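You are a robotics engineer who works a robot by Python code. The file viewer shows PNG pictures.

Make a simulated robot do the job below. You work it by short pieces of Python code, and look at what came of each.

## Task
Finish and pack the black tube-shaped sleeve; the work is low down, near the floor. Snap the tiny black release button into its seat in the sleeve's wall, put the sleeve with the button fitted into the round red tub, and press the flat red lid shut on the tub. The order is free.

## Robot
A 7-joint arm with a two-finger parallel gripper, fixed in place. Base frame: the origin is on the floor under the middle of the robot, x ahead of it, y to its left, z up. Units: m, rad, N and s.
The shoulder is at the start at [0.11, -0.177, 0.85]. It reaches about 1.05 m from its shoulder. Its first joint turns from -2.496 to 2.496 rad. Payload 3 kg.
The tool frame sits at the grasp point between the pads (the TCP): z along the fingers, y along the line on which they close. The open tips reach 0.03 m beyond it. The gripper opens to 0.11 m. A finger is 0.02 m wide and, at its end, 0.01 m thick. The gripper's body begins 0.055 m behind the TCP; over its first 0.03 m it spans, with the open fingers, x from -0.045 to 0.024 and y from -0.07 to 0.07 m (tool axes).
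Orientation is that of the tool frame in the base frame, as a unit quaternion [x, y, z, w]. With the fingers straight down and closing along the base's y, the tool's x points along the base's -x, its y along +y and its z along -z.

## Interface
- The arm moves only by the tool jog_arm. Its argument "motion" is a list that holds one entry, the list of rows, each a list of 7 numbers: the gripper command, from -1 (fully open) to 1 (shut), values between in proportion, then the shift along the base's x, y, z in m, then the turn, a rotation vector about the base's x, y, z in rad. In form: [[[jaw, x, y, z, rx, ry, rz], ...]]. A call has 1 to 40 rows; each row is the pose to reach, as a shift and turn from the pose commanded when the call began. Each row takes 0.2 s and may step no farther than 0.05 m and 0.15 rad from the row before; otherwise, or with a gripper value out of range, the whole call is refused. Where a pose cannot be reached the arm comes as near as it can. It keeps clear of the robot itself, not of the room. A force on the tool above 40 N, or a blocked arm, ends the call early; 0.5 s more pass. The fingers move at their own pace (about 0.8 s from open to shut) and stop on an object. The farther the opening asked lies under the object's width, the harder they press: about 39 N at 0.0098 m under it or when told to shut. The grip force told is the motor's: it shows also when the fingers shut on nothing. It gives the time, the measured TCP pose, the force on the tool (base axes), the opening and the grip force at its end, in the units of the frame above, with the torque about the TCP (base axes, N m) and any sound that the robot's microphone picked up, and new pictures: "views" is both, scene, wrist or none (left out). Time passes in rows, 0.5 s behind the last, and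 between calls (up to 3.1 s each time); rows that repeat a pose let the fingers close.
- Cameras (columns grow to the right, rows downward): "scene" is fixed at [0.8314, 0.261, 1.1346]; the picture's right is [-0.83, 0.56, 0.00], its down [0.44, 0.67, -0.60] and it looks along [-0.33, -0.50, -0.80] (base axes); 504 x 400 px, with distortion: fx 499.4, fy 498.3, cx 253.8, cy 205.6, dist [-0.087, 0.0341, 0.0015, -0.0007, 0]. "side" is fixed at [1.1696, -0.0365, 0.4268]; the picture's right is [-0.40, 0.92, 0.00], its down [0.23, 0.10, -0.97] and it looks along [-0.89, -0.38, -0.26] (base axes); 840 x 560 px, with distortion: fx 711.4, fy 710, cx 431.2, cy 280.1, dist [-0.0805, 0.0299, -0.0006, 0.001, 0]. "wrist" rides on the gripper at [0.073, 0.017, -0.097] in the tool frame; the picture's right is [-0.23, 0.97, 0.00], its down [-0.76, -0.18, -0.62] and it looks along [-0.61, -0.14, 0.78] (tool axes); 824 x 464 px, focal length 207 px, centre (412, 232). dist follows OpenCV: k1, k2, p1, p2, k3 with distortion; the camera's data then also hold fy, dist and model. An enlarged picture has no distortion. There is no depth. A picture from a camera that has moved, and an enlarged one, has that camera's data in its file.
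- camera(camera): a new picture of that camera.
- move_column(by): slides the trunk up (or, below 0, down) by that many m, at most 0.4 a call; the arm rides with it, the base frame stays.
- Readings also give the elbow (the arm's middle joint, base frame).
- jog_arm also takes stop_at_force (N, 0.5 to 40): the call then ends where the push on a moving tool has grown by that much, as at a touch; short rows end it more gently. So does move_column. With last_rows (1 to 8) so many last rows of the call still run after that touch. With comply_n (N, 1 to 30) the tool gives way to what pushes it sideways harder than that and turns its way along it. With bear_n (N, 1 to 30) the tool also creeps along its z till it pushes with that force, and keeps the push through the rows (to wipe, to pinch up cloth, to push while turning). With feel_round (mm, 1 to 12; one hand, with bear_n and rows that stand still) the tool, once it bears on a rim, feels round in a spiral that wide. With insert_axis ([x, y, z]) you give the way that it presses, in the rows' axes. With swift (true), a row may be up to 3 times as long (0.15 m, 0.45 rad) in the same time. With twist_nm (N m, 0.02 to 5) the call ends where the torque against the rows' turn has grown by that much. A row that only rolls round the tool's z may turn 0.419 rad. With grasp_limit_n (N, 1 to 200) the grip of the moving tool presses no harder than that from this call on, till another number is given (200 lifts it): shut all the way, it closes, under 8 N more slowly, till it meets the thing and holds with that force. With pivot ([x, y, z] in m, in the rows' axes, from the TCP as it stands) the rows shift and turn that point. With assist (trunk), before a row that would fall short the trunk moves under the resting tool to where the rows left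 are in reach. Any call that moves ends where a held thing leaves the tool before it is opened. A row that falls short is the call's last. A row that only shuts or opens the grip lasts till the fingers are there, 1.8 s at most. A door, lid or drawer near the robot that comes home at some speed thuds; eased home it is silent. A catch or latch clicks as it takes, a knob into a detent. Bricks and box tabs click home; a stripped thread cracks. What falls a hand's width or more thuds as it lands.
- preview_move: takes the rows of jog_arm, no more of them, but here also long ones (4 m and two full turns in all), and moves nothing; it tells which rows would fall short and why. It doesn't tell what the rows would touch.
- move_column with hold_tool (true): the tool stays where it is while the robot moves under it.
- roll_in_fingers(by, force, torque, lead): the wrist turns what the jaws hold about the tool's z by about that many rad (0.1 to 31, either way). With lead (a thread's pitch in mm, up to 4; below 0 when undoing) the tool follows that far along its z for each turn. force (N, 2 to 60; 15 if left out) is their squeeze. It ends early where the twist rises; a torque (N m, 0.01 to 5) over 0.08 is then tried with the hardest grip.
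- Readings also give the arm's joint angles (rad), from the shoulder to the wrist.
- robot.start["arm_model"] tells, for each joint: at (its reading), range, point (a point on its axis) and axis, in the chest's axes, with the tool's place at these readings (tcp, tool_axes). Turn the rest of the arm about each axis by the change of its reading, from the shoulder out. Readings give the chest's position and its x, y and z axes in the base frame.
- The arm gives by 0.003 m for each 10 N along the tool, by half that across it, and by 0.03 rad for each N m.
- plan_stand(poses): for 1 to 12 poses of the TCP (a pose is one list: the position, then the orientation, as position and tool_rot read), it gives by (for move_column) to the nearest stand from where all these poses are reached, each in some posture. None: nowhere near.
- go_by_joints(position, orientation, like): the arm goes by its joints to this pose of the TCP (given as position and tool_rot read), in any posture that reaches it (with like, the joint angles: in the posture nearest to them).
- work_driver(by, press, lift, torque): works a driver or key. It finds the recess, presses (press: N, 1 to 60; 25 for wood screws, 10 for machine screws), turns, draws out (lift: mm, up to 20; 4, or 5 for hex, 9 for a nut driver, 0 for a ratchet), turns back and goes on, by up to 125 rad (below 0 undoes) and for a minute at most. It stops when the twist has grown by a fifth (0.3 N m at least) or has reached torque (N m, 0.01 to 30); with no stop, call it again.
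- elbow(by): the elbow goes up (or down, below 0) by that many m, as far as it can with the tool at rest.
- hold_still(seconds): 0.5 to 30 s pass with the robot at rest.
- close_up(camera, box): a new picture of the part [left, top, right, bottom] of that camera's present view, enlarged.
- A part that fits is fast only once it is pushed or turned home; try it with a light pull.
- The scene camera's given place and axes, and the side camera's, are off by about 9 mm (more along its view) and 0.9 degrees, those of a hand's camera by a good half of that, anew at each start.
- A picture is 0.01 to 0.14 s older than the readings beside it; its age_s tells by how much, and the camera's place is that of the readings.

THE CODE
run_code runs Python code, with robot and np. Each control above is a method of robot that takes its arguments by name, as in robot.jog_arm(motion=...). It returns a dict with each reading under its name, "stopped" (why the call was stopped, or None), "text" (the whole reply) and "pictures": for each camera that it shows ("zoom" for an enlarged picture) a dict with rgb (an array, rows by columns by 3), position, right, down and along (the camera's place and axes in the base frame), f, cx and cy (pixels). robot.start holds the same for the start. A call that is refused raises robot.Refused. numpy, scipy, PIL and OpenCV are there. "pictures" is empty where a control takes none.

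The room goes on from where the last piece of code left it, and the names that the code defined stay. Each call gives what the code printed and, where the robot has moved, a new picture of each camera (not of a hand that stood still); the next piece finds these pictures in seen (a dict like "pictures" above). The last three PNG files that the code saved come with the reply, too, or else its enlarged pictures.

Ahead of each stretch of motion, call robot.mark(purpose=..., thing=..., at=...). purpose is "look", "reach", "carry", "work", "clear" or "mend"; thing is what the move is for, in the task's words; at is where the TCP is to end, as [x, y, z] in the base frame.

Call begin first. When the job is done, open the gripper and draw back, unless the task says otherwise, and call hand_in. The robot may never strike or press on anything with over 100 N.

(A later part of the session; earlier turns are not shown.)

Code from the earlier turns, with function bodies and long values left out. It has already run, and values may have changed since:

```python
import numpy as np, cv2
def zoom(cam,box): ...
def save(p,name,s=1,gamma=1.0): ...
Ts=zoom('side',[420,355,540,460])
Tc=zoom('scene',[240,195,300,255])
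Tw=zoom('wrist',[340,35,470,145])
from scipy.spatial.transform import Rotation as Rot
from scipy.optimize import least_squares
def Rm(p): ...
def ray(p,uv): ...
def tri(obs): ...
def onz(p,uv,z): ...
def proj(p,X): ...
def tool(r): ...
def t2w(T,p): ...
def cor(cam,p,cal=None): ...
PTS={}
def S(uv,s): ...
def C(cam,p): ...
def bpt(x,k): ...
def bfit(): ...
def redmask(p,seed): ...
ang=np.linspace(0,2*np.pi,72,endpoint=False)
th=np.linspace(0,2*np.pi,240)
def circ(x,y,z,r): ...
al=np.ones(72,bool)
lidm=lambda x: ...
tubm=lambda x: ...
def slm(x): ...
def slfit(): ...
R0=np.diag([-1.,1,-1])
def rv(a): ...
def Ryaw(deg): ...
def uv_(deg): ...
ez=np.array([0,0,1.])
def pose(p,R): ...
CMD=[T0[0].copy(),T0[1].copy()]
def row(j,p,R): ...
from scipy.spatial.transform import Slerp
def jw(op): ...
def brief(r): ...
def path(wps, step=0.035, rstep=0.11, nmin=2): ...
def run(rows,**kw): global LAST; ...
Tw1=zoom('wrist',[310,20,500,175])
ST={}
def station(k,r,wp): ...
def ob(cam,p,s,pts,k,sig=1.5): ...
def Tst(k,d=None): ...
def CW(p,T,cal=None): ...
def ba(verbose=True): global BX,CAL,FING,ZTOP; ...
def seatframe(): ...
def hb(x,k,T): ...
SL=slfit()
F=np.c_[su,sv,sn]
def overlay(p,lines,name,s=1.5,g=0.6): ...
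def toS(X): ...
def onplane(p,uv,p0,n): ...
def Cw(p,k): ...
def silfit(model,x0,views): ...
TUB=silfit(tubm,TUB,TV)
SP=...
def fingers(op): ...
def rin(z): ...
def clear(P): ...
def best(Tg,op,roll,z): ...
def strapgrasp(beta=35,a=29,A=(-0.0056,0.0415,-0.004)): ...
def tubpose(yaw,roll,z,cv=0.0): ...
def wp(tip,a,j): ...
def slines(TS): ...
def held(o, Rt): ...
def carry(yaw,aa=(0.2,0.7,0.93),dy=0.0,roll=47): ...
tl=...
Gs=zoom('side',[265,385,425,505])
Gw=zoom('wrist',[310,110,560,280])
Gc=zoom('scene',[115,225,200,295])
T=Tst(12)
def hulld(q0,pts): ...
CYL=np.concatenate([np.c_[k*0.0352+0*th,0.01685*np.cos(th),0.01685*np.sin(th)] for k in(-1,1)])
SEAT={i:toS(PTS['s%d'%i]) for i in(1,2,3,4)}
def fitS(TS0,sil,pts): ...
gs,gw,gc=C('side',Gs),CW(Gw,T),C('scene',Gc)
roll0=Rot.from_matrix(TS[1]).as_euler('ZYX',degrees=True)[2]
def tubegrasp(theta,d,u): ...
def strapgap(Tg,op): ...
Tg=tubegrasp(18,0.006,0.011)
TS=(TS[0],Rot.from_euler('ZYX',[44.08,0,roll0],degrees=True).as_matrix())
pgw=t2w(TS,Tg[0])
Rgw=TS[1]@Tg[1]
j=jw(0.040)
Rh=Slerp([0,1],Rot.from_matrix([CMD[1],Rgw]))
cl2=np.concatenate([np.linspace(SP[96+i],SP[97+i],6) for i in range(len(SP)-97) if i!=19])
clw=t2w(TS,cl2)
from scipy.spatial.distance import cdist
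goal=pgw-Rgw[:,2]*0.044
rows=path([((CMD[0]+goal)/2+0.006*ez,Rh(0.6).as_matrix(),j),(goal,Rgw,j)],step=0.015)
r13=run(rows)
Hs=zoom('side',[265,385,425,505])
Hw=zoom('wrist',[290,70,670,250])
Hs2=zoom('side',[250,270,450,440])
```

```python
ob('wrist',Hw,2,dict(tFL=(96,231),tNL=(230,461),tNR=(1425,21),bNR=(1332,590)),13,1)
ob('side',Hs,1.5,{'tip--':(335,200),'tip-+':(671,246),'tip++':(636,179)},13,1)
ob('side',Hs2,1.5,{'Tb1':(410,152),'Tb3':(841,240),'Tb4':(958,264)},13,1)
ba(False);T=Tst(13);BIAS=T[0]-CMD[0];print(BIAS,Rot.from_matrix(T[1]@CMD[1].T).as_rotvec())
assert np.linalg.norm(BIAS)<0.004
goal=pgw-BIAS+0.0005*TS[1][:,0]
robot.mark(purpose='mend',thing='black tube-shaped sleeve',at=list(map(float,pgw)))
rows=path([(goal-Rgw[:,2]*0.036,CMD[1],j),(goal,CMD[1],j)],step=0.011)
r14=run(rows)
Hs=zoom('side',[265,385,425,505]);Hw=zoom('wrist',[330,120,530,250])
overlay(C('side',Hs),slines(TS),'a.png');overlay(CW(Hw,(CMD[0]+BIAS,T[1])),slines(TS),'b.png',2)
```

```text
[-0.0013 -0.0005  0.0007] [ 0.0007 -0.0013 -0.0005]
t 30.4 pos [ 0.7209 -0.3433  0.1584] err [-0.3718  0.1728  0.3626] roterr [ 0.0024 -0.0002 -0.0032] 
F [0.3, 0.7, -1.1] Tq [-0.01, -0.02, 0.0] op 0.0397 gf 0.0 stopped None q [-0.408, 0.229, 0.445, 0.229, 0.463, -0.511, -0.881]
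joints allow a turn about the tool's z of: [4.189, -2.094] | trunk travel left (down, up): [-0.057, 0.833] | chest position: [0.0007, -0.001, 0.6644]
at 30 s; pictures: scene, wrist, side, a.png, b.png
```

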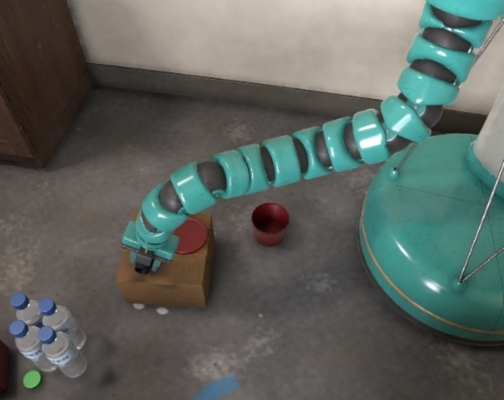

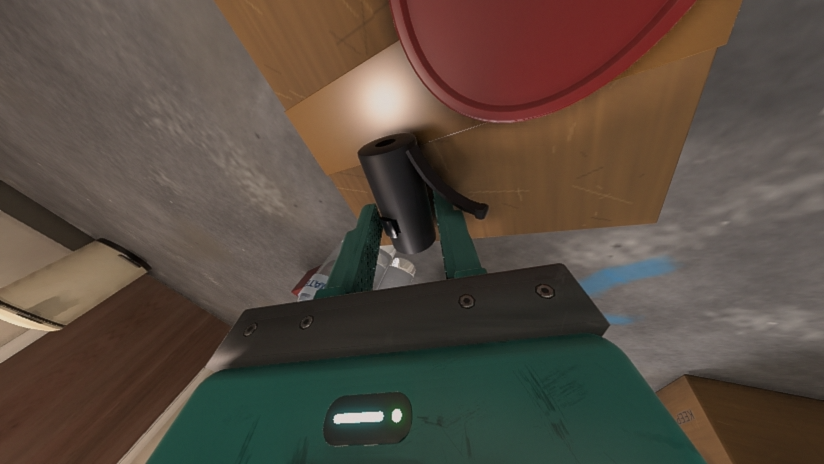

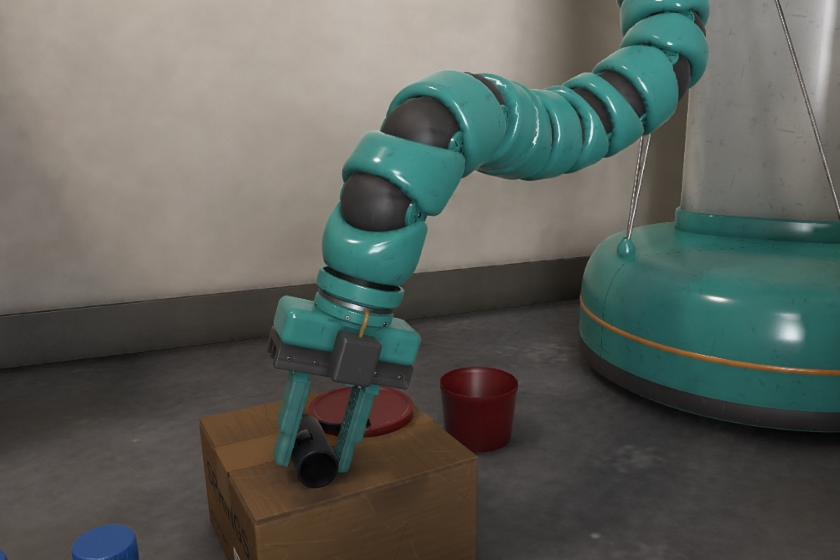

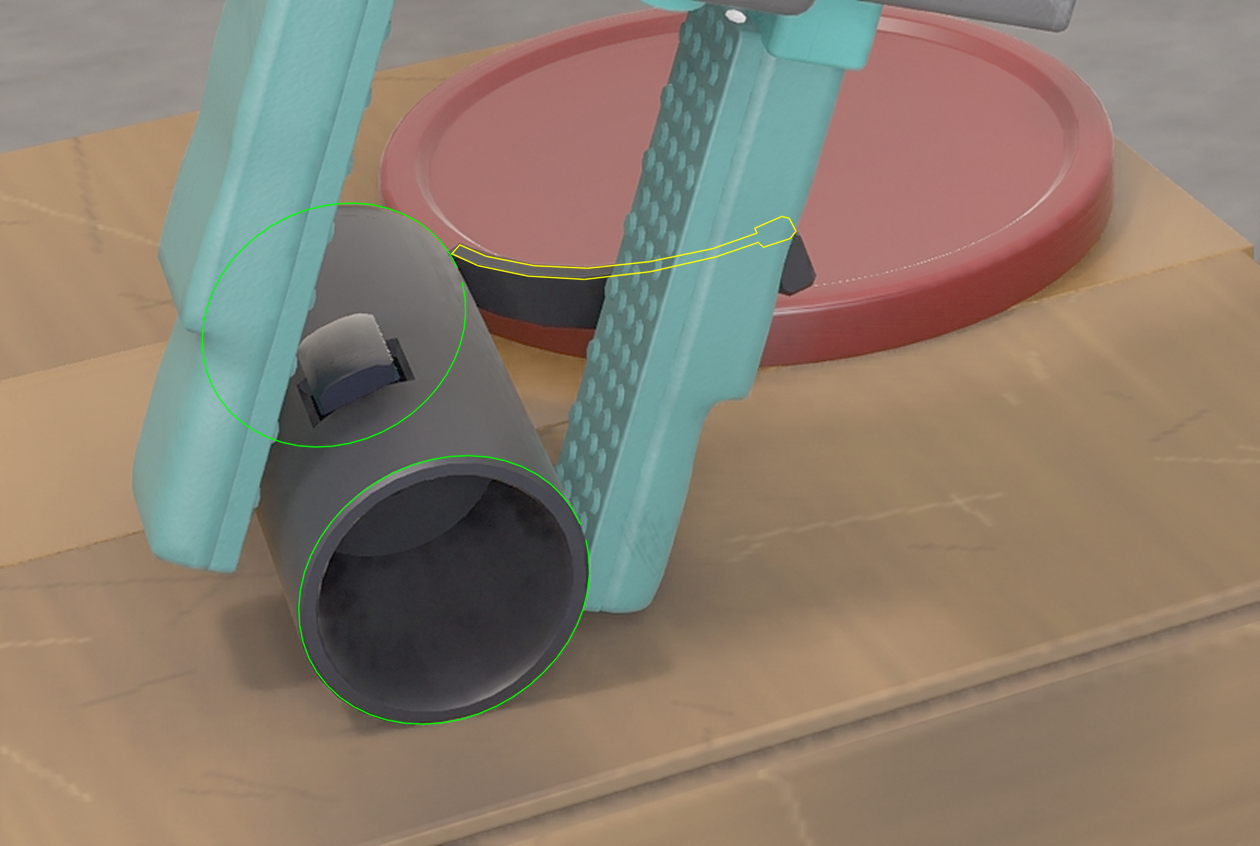

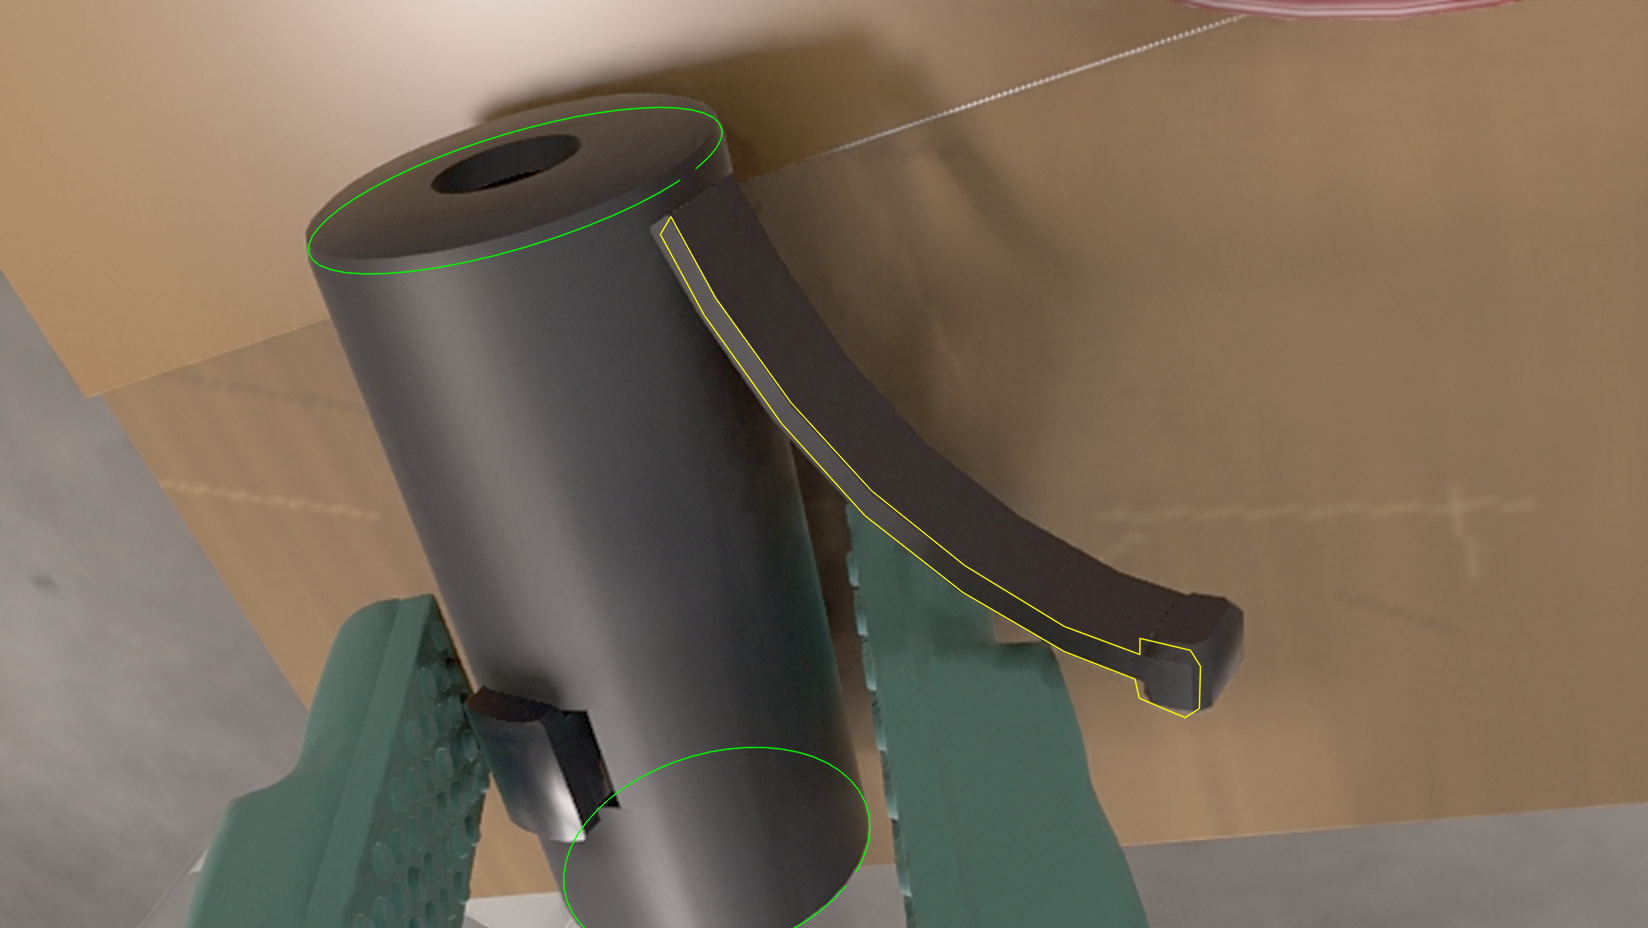

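```python
r15=run([row(1,CMD[0],CMD[1])],grasp_limit_n=30)
Hs=zoom('side',[265,385,425,505]);Hw=zoom('wrist',[330,120,530,250])
overlay(C('side',Hs),slines(TS),'a.png');overlay(CW(Hw,(CMD[0]+BIAS,T[1])),slines(TS),'b.png',2)
def carry(yaw,aa=(0.3,0.85,1),dy=0.0,roll=42):
    p,R=tubpose(yaw,roll,0.108);Rh=Slerp([0,1],Rot.from_matrix([CMD[1],R]))
    w=[]
    for o,a in(([0.714,-0.357,0.16],0.02),([0.67,-0.352+dy,0.174],aa[0]),([0.52,-0.33+dy,0.168],aa[1]),([0.42,-0.325+dy/3,0.135],aa[2]),([TUB[0]+.003,TUB[1],0.118],1)):
        Ra=Rh(a).as_matrix();w.append((held(o,Ra)-BIAS,Ra,1))
    return path(w+[(p-BIAS,R,1)],step=0.028,rstep=0.11)
for yaw in(44,20,0):
    rows=carry(yaw);print(yaw,len(rows),robot.preview_move(motion=[rows+[row(1,*tubpose(yaw,42,0.016))]])['text'])
```

```text
t 31.5 pos [ 0.7212 -0.3435  0.1582] err [-0.0718 -0.0272  0.1626] roterr [ 0.0012 -0.0025 -0.0011] 
F [0.9, -0.5, 0.0] Tq [0.03, 0.06, -0.03] op 0.0327 gf 26.4 stopped None q [-0.408, 0.229, 0.445, 0.229, 0.461, -0.51, -0.883]
mean force: [-0.01, 0.07, 0.41] | joints allow a turn about the tool's z of: [4.189, -2.094] | trunk travel left (down, up): [-0.057, 0.833] | chest position: [0.0007, -0.001, 0.6644]
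44 15 every row is in reach
20 15 every row is in reach
0 16 every row is in reach
at 32 s; pictures: scene, wrist, side, a.png, b.png
```

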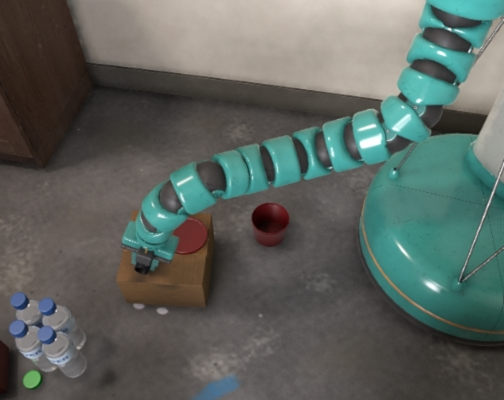

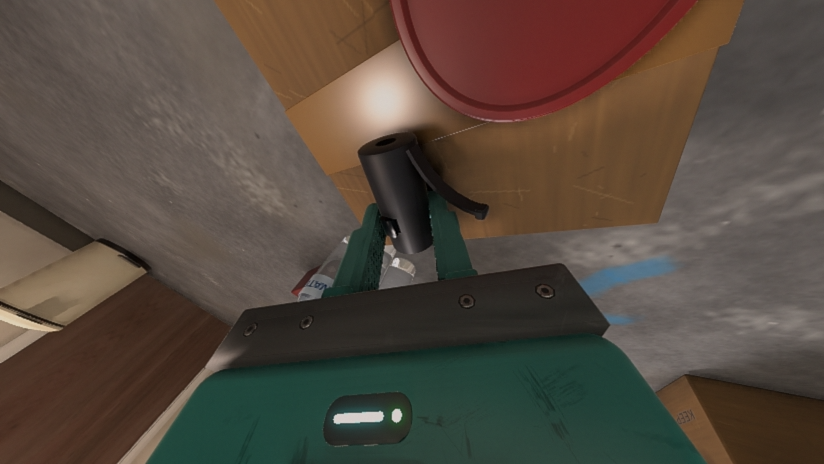

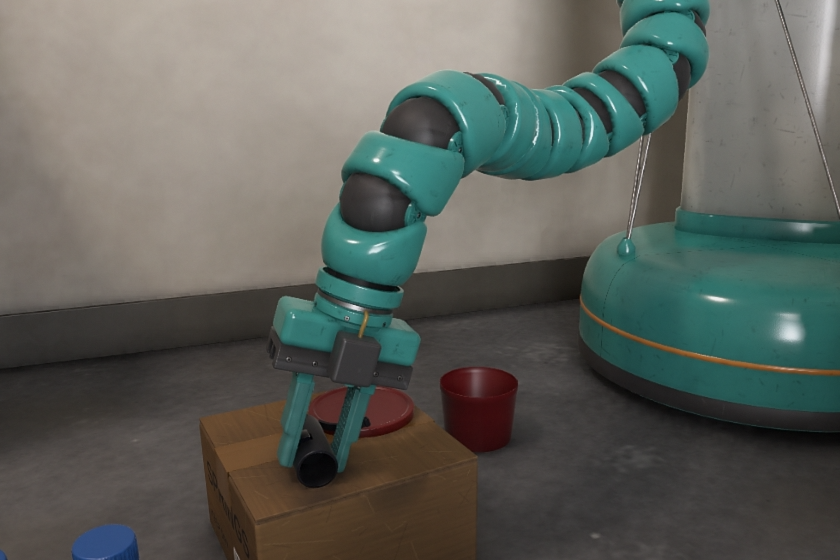

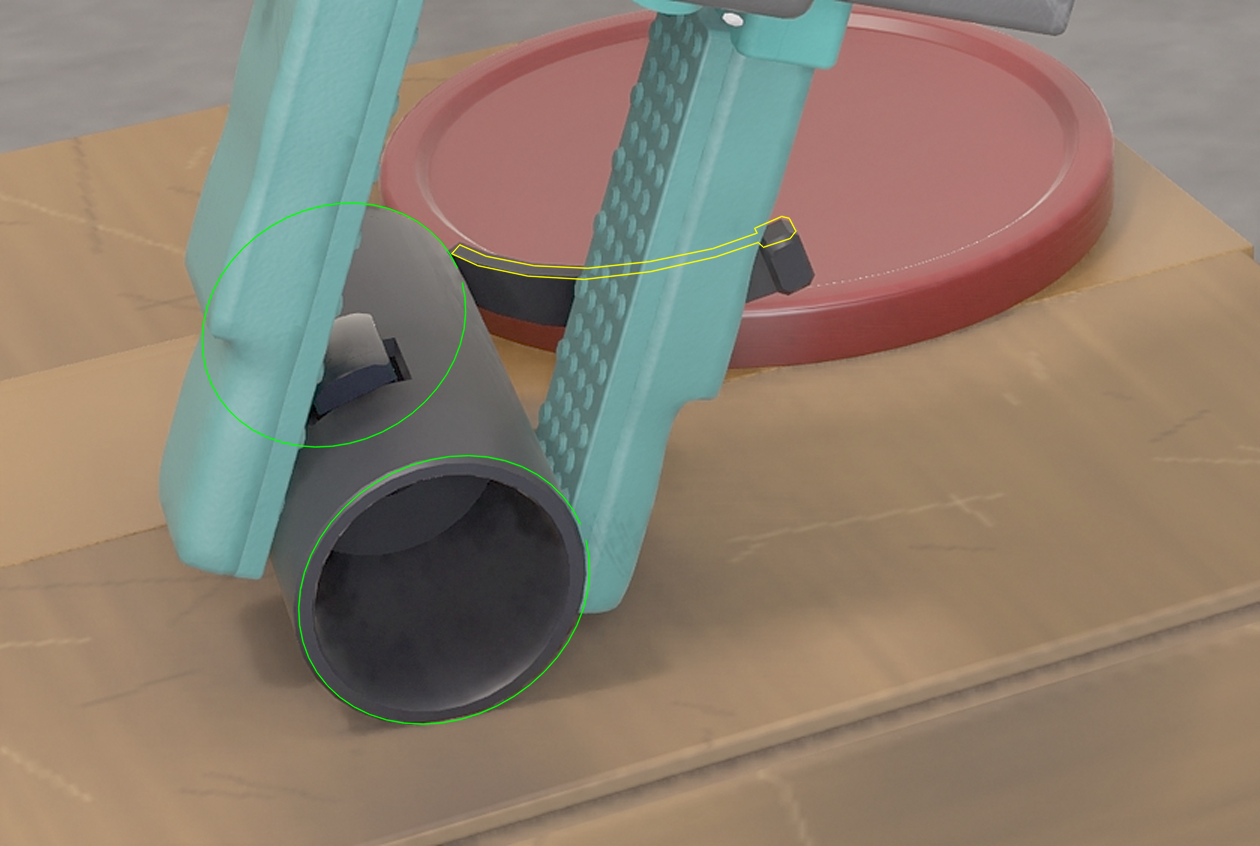

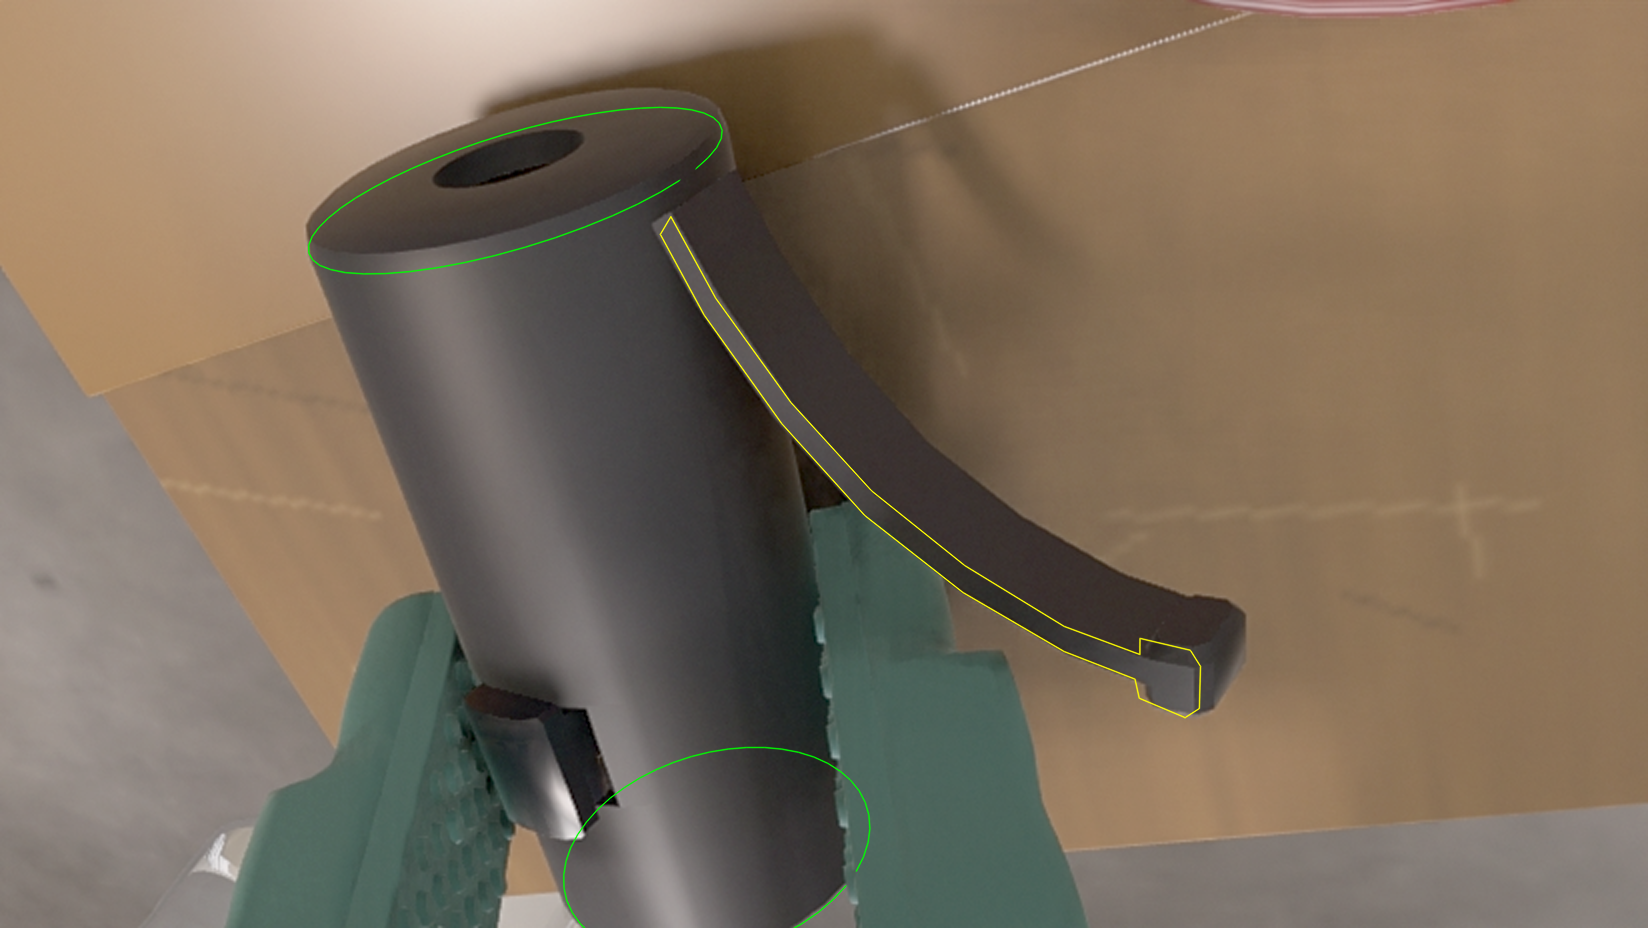

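```python
YAW=20;rows=carry(YAW)
robot.mark(purpose='carry',thing='black tube-shaped sleeve',at=list(map(float,tubpose(YAW,42,0.108)[0])))
r16=run(rows)
Is=zoom('side',[410,310,550,460]);Iw=zoom('wrist',[310,95,510,265]);Ic=zoom('scene',[232,160,312,250]);Is2=zoom('side',[400,260,570,400])
station(16,r16,Iw);T=Tst(16)
TS=(T[0]-T[1]@Tg[1].T@Tg[0],T[1]@Tg[1].T)
overlay(C('side',Is2),slines(TS)+tl,'a.png');overlay(CW(Iw,T),slines(TS)+tl,'b.png',2);overlay(C('scene',Ic),tl,'c.png',2)
```

```text
t 35.2 pos [ 0.4036 -0.3213  0.131 ] err [-0.0633  0.6282 -0.1302] roterr [-0.0044 -0.0022  0.0009] 
F [-0.4, -1.1, -0.3] Tq [-0.03, 0.02, 0.02] op 0.0327 gf 26.2 stopped None q [0.428, 0.017, 0.552, 0.564, 1.326, -0.637, -0.11]
joints allow a turn about the tool's z of: [3.142, -2.793] | trunk travel left (down, up): [-0.057, 0.833] | chest position: [0.0006, -0.0021, 0.6639]
at 35 s; pictures: scene, wrist, side, a.png, b.png, c.png
```

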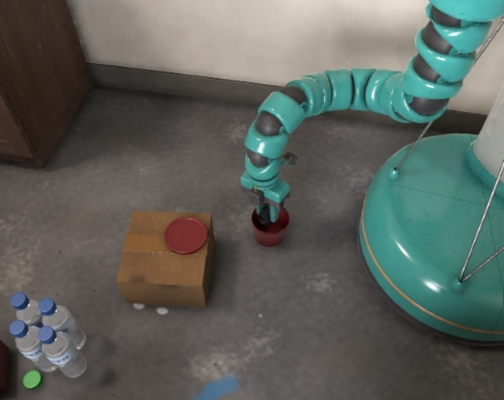

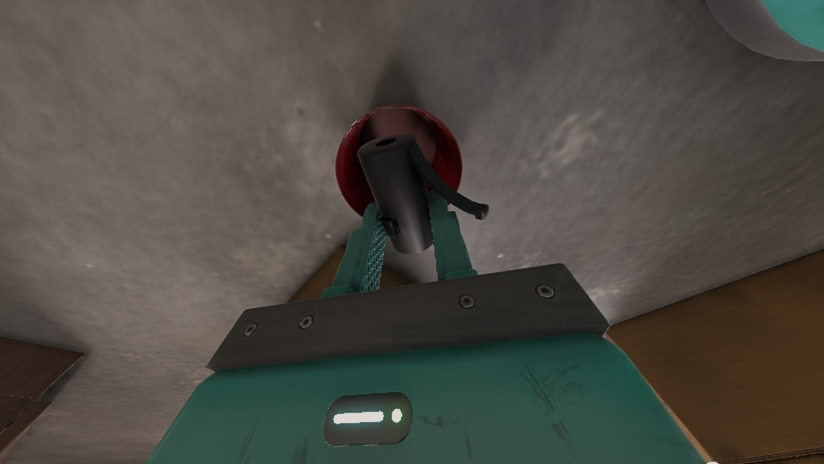

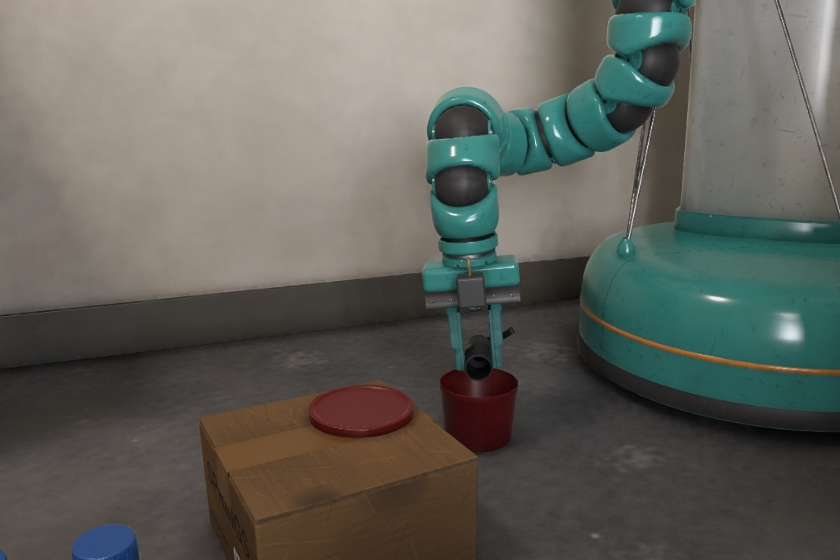

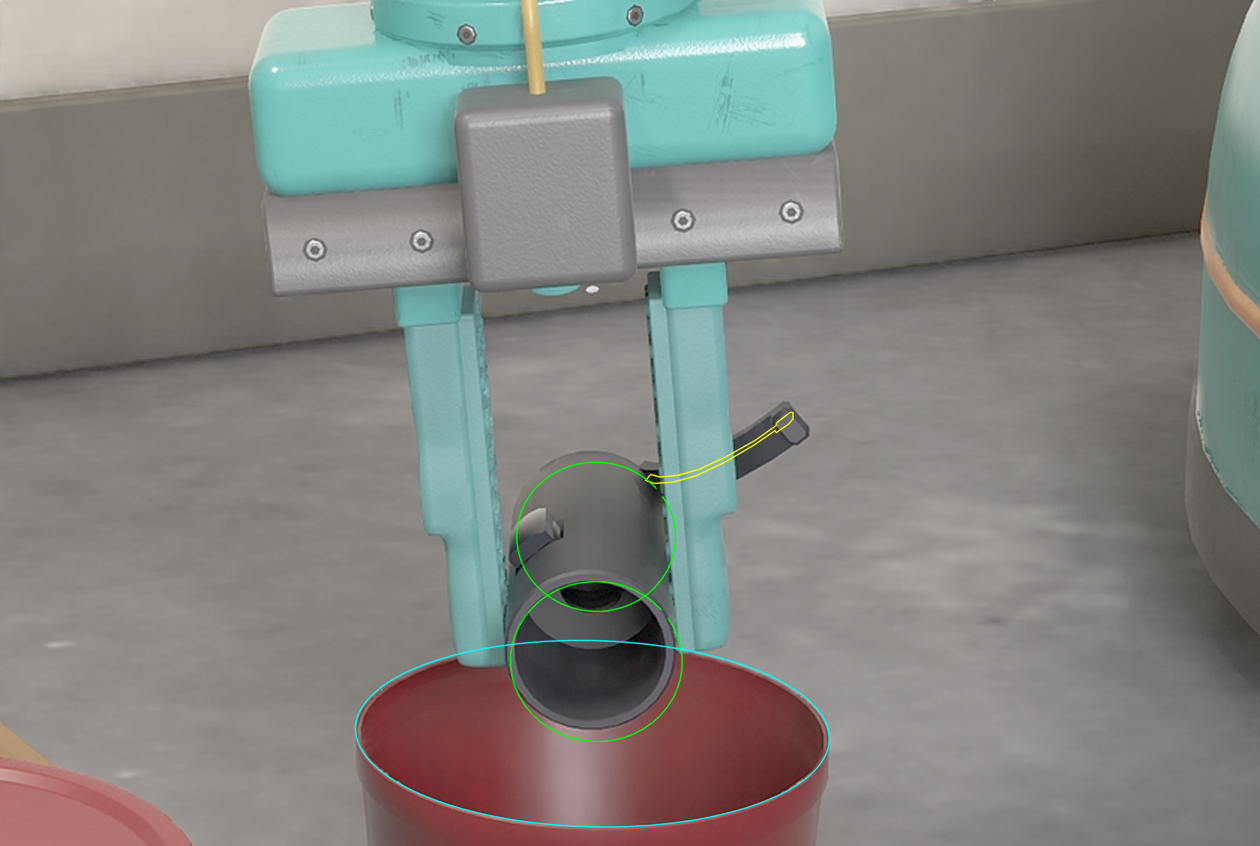

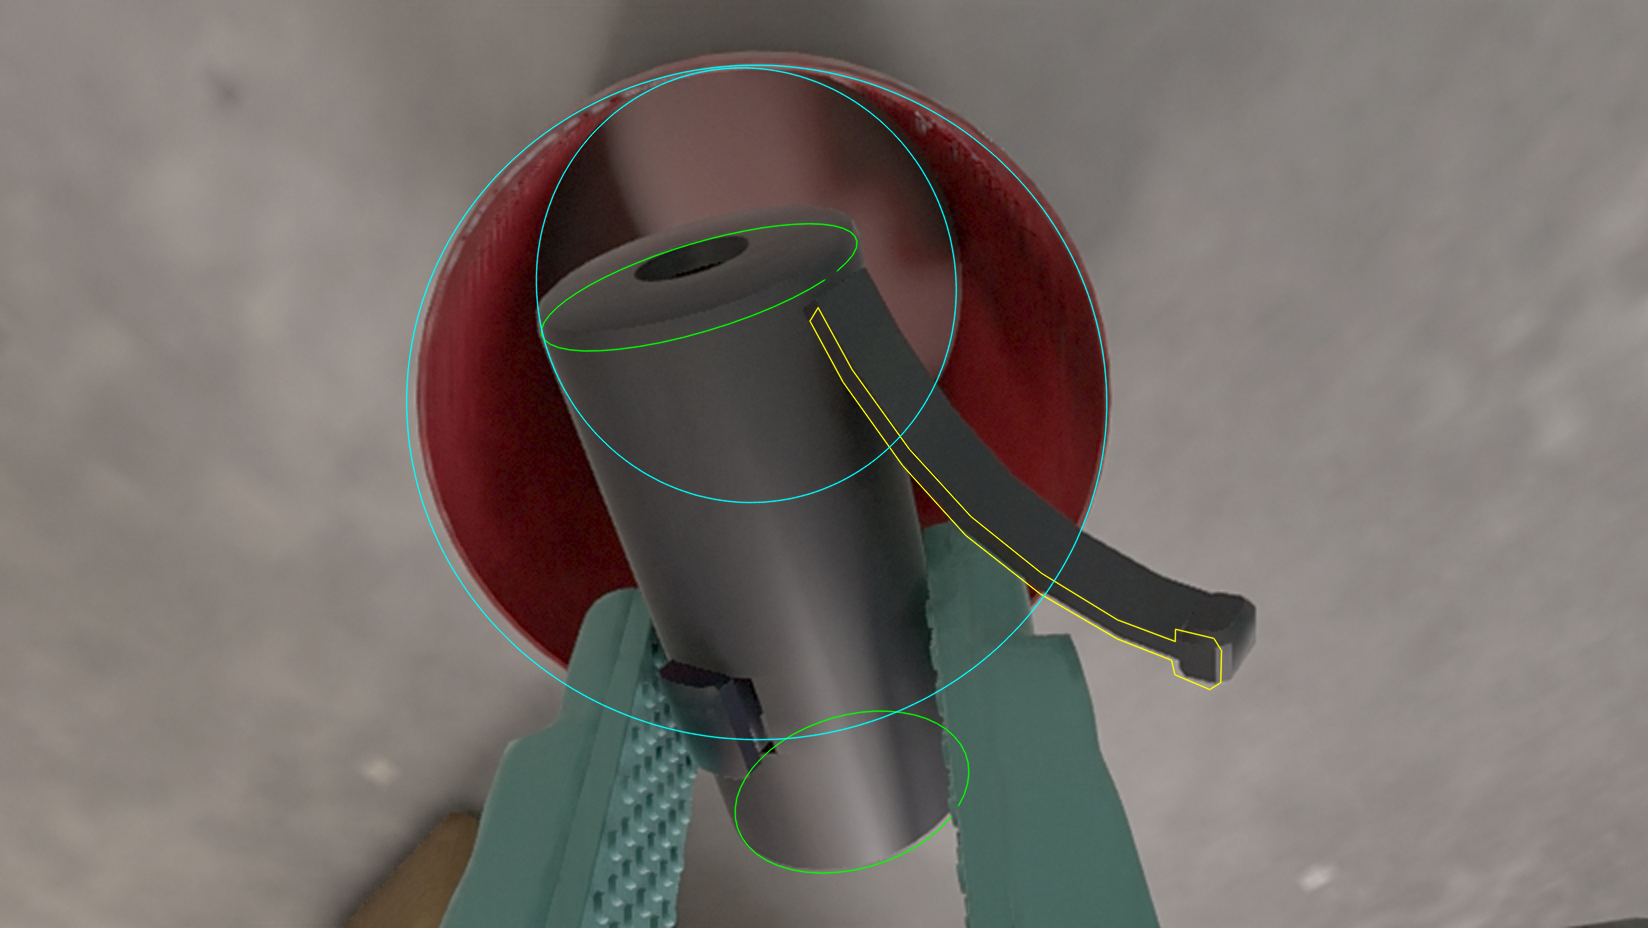

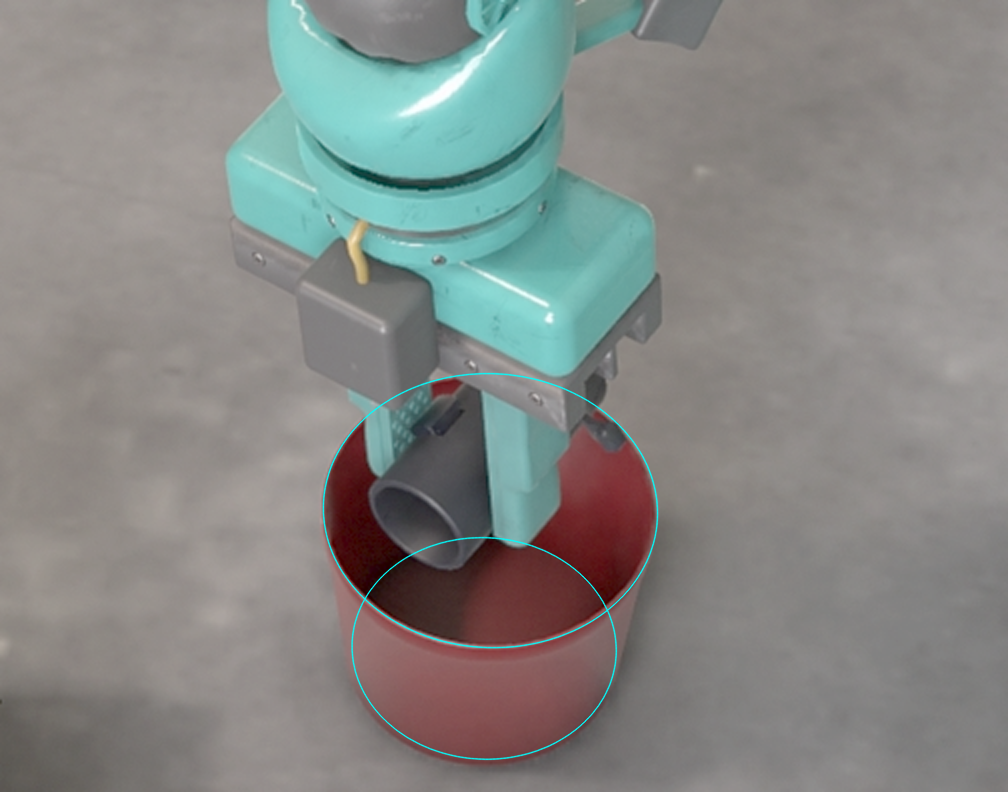

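```python
ob('side',Is2,1.5,{'Tb1':(314,249),'Tb3':(683,219),'Tb4':(791,211)},16,0.8)
ob('scene',Ic,2,{'Tb1':(259,258),'Tb3':(471,365),'Tb4':(535,398)},16,0.8)
PTS['fD']=onz(Cw(Tw1,1),S((283,326),1.5),0)
ob('wrist',Tw,1,{'fD':(173,217)},0,1);ob('wrist',Tw1,1.5,{'fD':(283,326)},1,1);ob('wrist',Iw,2,{'fD':(227,92)},16,1.5)
ba(False);T=Tst(16);print(ST[16]['d'],T[0]-CMD[0],PTS['fD'])
TV=[(C('side',Ts),(400,350),~((ang>1.55)&(ang<3.1))),(C('scene',Tc),(250,290),al),(Cw(Tw,0),(412,380),al),(Cw(Tw1,1),(412,370),al)]
TUB=silfit(tubm,TUB,TV)
iw=CW(Iw,T)
rim=np.array([onz(iw,S(u,2),TUB[3]) for u in[(416,395),(760,50),(1111,395),(590,97),(1000,142),(1090,510),(480,592),(565,672),(450,248)]])
o=least_squares(lambda x:np.linalg.norm(rim[:,:2]-x[:2],axis=1)-x[2],[.39,-.32,.049]);print('rim by wrist',o.x,o.fun*1000)
TS=(T[0]-T[1]@Tg[1].T@Tg[0],T[1]@Tg[1].T)
TS=fitS(TS,[(C('side',Is2),1.5,[(591,451),(505,648),(591,729),(677,648),(545,468),(535,709),(650,707)]),(iw,2,[(537,315),(800,205),(680,225),(600,497),(895,390),(850,868),(780,858)]),(C('scene',Ic),2,[(369,500),(400,550),(445,569),(470,557),(395,460)])],[(iw,2,(1215,634),[-0.0039,0.0551,0.0035]),(iw,2,(815,303),[-0.034,0.0183,0.0035]),(C('side',Is2),1.5,(785,401),[-0.0039,0.0551,0.0035])])
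Tg2=(TS[1].T@(T[0]-TS[0]),TS[1].T@T[1]);print(Tg2[0],Tg[0])
tl=[(circ(TUB[0],TUB[1],TUB[3],TUB[5]),(0,255,255)),(circ(TUB[0],TUB[1],0.003,0.0405),(0,255,255))]
overlay(iw,slines(TS)+tl,'b.png',2);overlay(C('side',Is2),slines(TS)+tl,'a.png')
SP[:48,0]=-0.0358
print([(roll,best(Tg2,0.038,roll,0.02).tolist()) for roll in(40,41,42,43,44)])
```

```text
[ 0.0006 -0.0006  0.0006 -0.0008 -0.0003  0.001 ] [ 0.0005 -0.      0.0005] [ 0.3649 -0.4166 -0.001 ]
[ 0.3913 -0.3237  0.0005  0.077   0.0416  0.0489] rms 0.594983438020751 2.4114337797269627
rim by wrist [ 0.3907 -0.3238  0.049 ] [-0.2867  0.3336 -0.1984  0.0684  0.0963 -0.0722  0.1768  0.1995 -0.3173]
[-1.  0. -1.  0. -2. -1. -1. -1.  2.  3.  2.  2.  2. -2.  1.  2.  0. -0.  1.  1.  1.  0. -4. -1. -0.]
[ 0.3914 -0.324   0.1089] yaw,pitch,roll [19.9415  0.6936 42.1204]
[0.0124 0.0136 0.0186] [0.011  0.0142 0.0194]
[(40, [1.2, 1.2, 1.5, 0.0, -1.0]), (41, [1.4, 1.4, 1.7, 0.0, -0.5]), (42, [1.6, 1.6, 1.8, 0.0, 0.0]), (43, [1.8, 1.8, 1.9, 0.0, 0.5]), (44, [1.7, 2.0, 1.7, 0.0, 1.0])]
at 35 s; pictures: b.png, a.png
```

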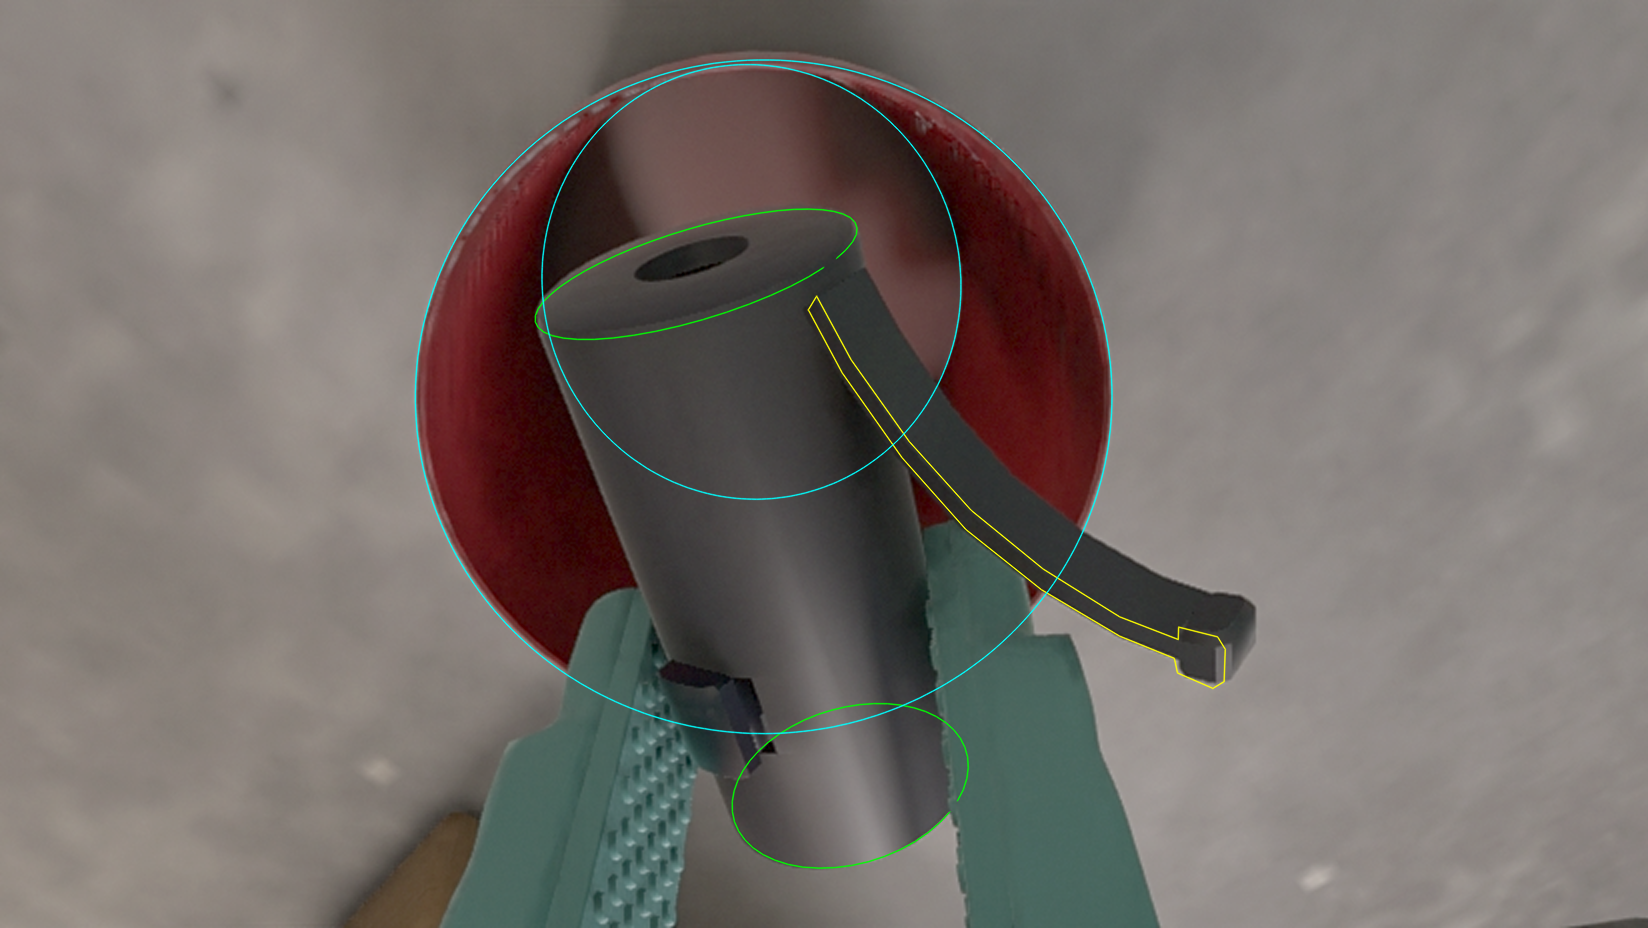

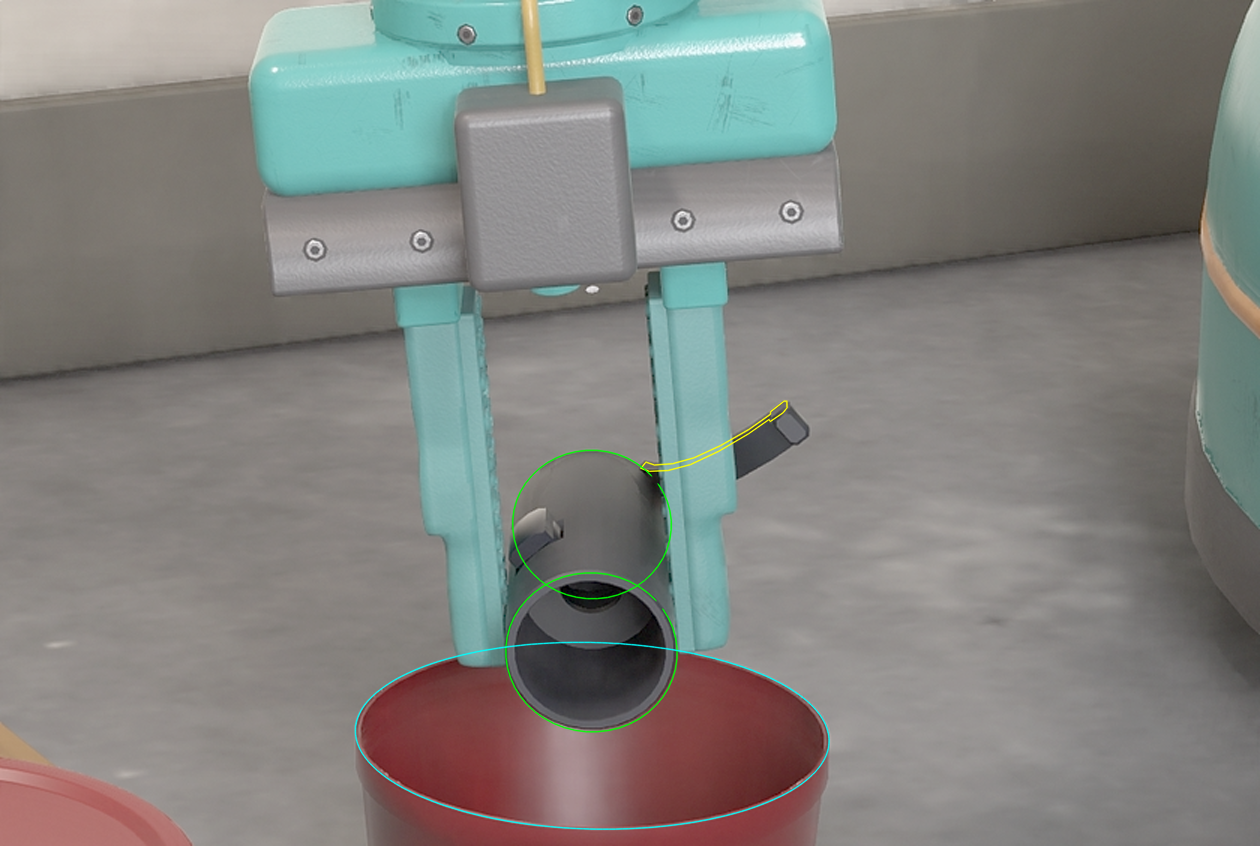

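```python
d=np.array([0.3909,-0.3238,0.034])-TS[0]
robot.mark(purpose='carry',thing='black tube-shaped sleeve',at=list(map(float,T[0]+d-0.015*ez)))
rows=path([(CMD[0]+d,CMD[1],1)],step=0.016)
r=run(rows)
C17=[CMD[0].copy(),CMD[1].copy()]
r17=run([row(1,CMD[0]-ez*z,CMD[1]) for z in(0.004,0.008,0.011,0.013,0.0145,0.0155)],stop_at_force=3)
Js=zoom('side',[410,330,550,465]);Jw=zoom('wrist',[290,95,530,290]);Jc=zoom('scene',[232,175,312,255])
station(17,r17,Jw)
overlay(C('side',Js),tl[:1],'a.png');save(Jw,'b.png',2,0.5);overlay(C('scene',Jc),tl[:1],'c.png',2)
```

```text
t 36.8 pos [ 0.4036 -0.3211  0.0567] err [0.4377 0.5882 0.437 ] roterr [-0.0023 -0.002   0.0032] 
F [0.0, 0.3, 0.1] Tq [-0.01, 0.0, -0.02] op 0.0327 gf 26.0 stopped None q [0.209, -0.028, 0.539, 0.492, 1.178, -0.565, -0.199]
joints allow a turn about the tool's z of: [0.175, -2.793] | trunk travel left (down, up): [-0.057, 0.833] | chest position: [0.0006, -0.0021, 0.6639]
t 38.7 pos [ 0.4037 -0.3223  0.0426] err [0. 0. 0.] roterr [0. 0. 0.] 
F [0.1, -0.1, -0.9] Tq [0.03, 0.0, 0.02] op 0.0327 gf 26.3 stopped stopped in row 6: the force on the tool changed by as much as was asked; the commanded pose now lies on the row's line, as far along as the tool got q [0.169, -0.033, 0.531, 0.478, 1.15, -0.553, -0.216]
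joints allow a turn about the tool's z of: [0.175, -2.793] | trunk travel left (down, up): [-0.056, 0.834] | chest position: [0.0006, -0.002, 0.6639] | stopped in row 6: the force on the tool changed by as much as was asked; the commanded pose now lies on the row's line, as far along as the tool got
at 39 s; pictures: scene, wrist, side, a.png, b.png, c.png
```

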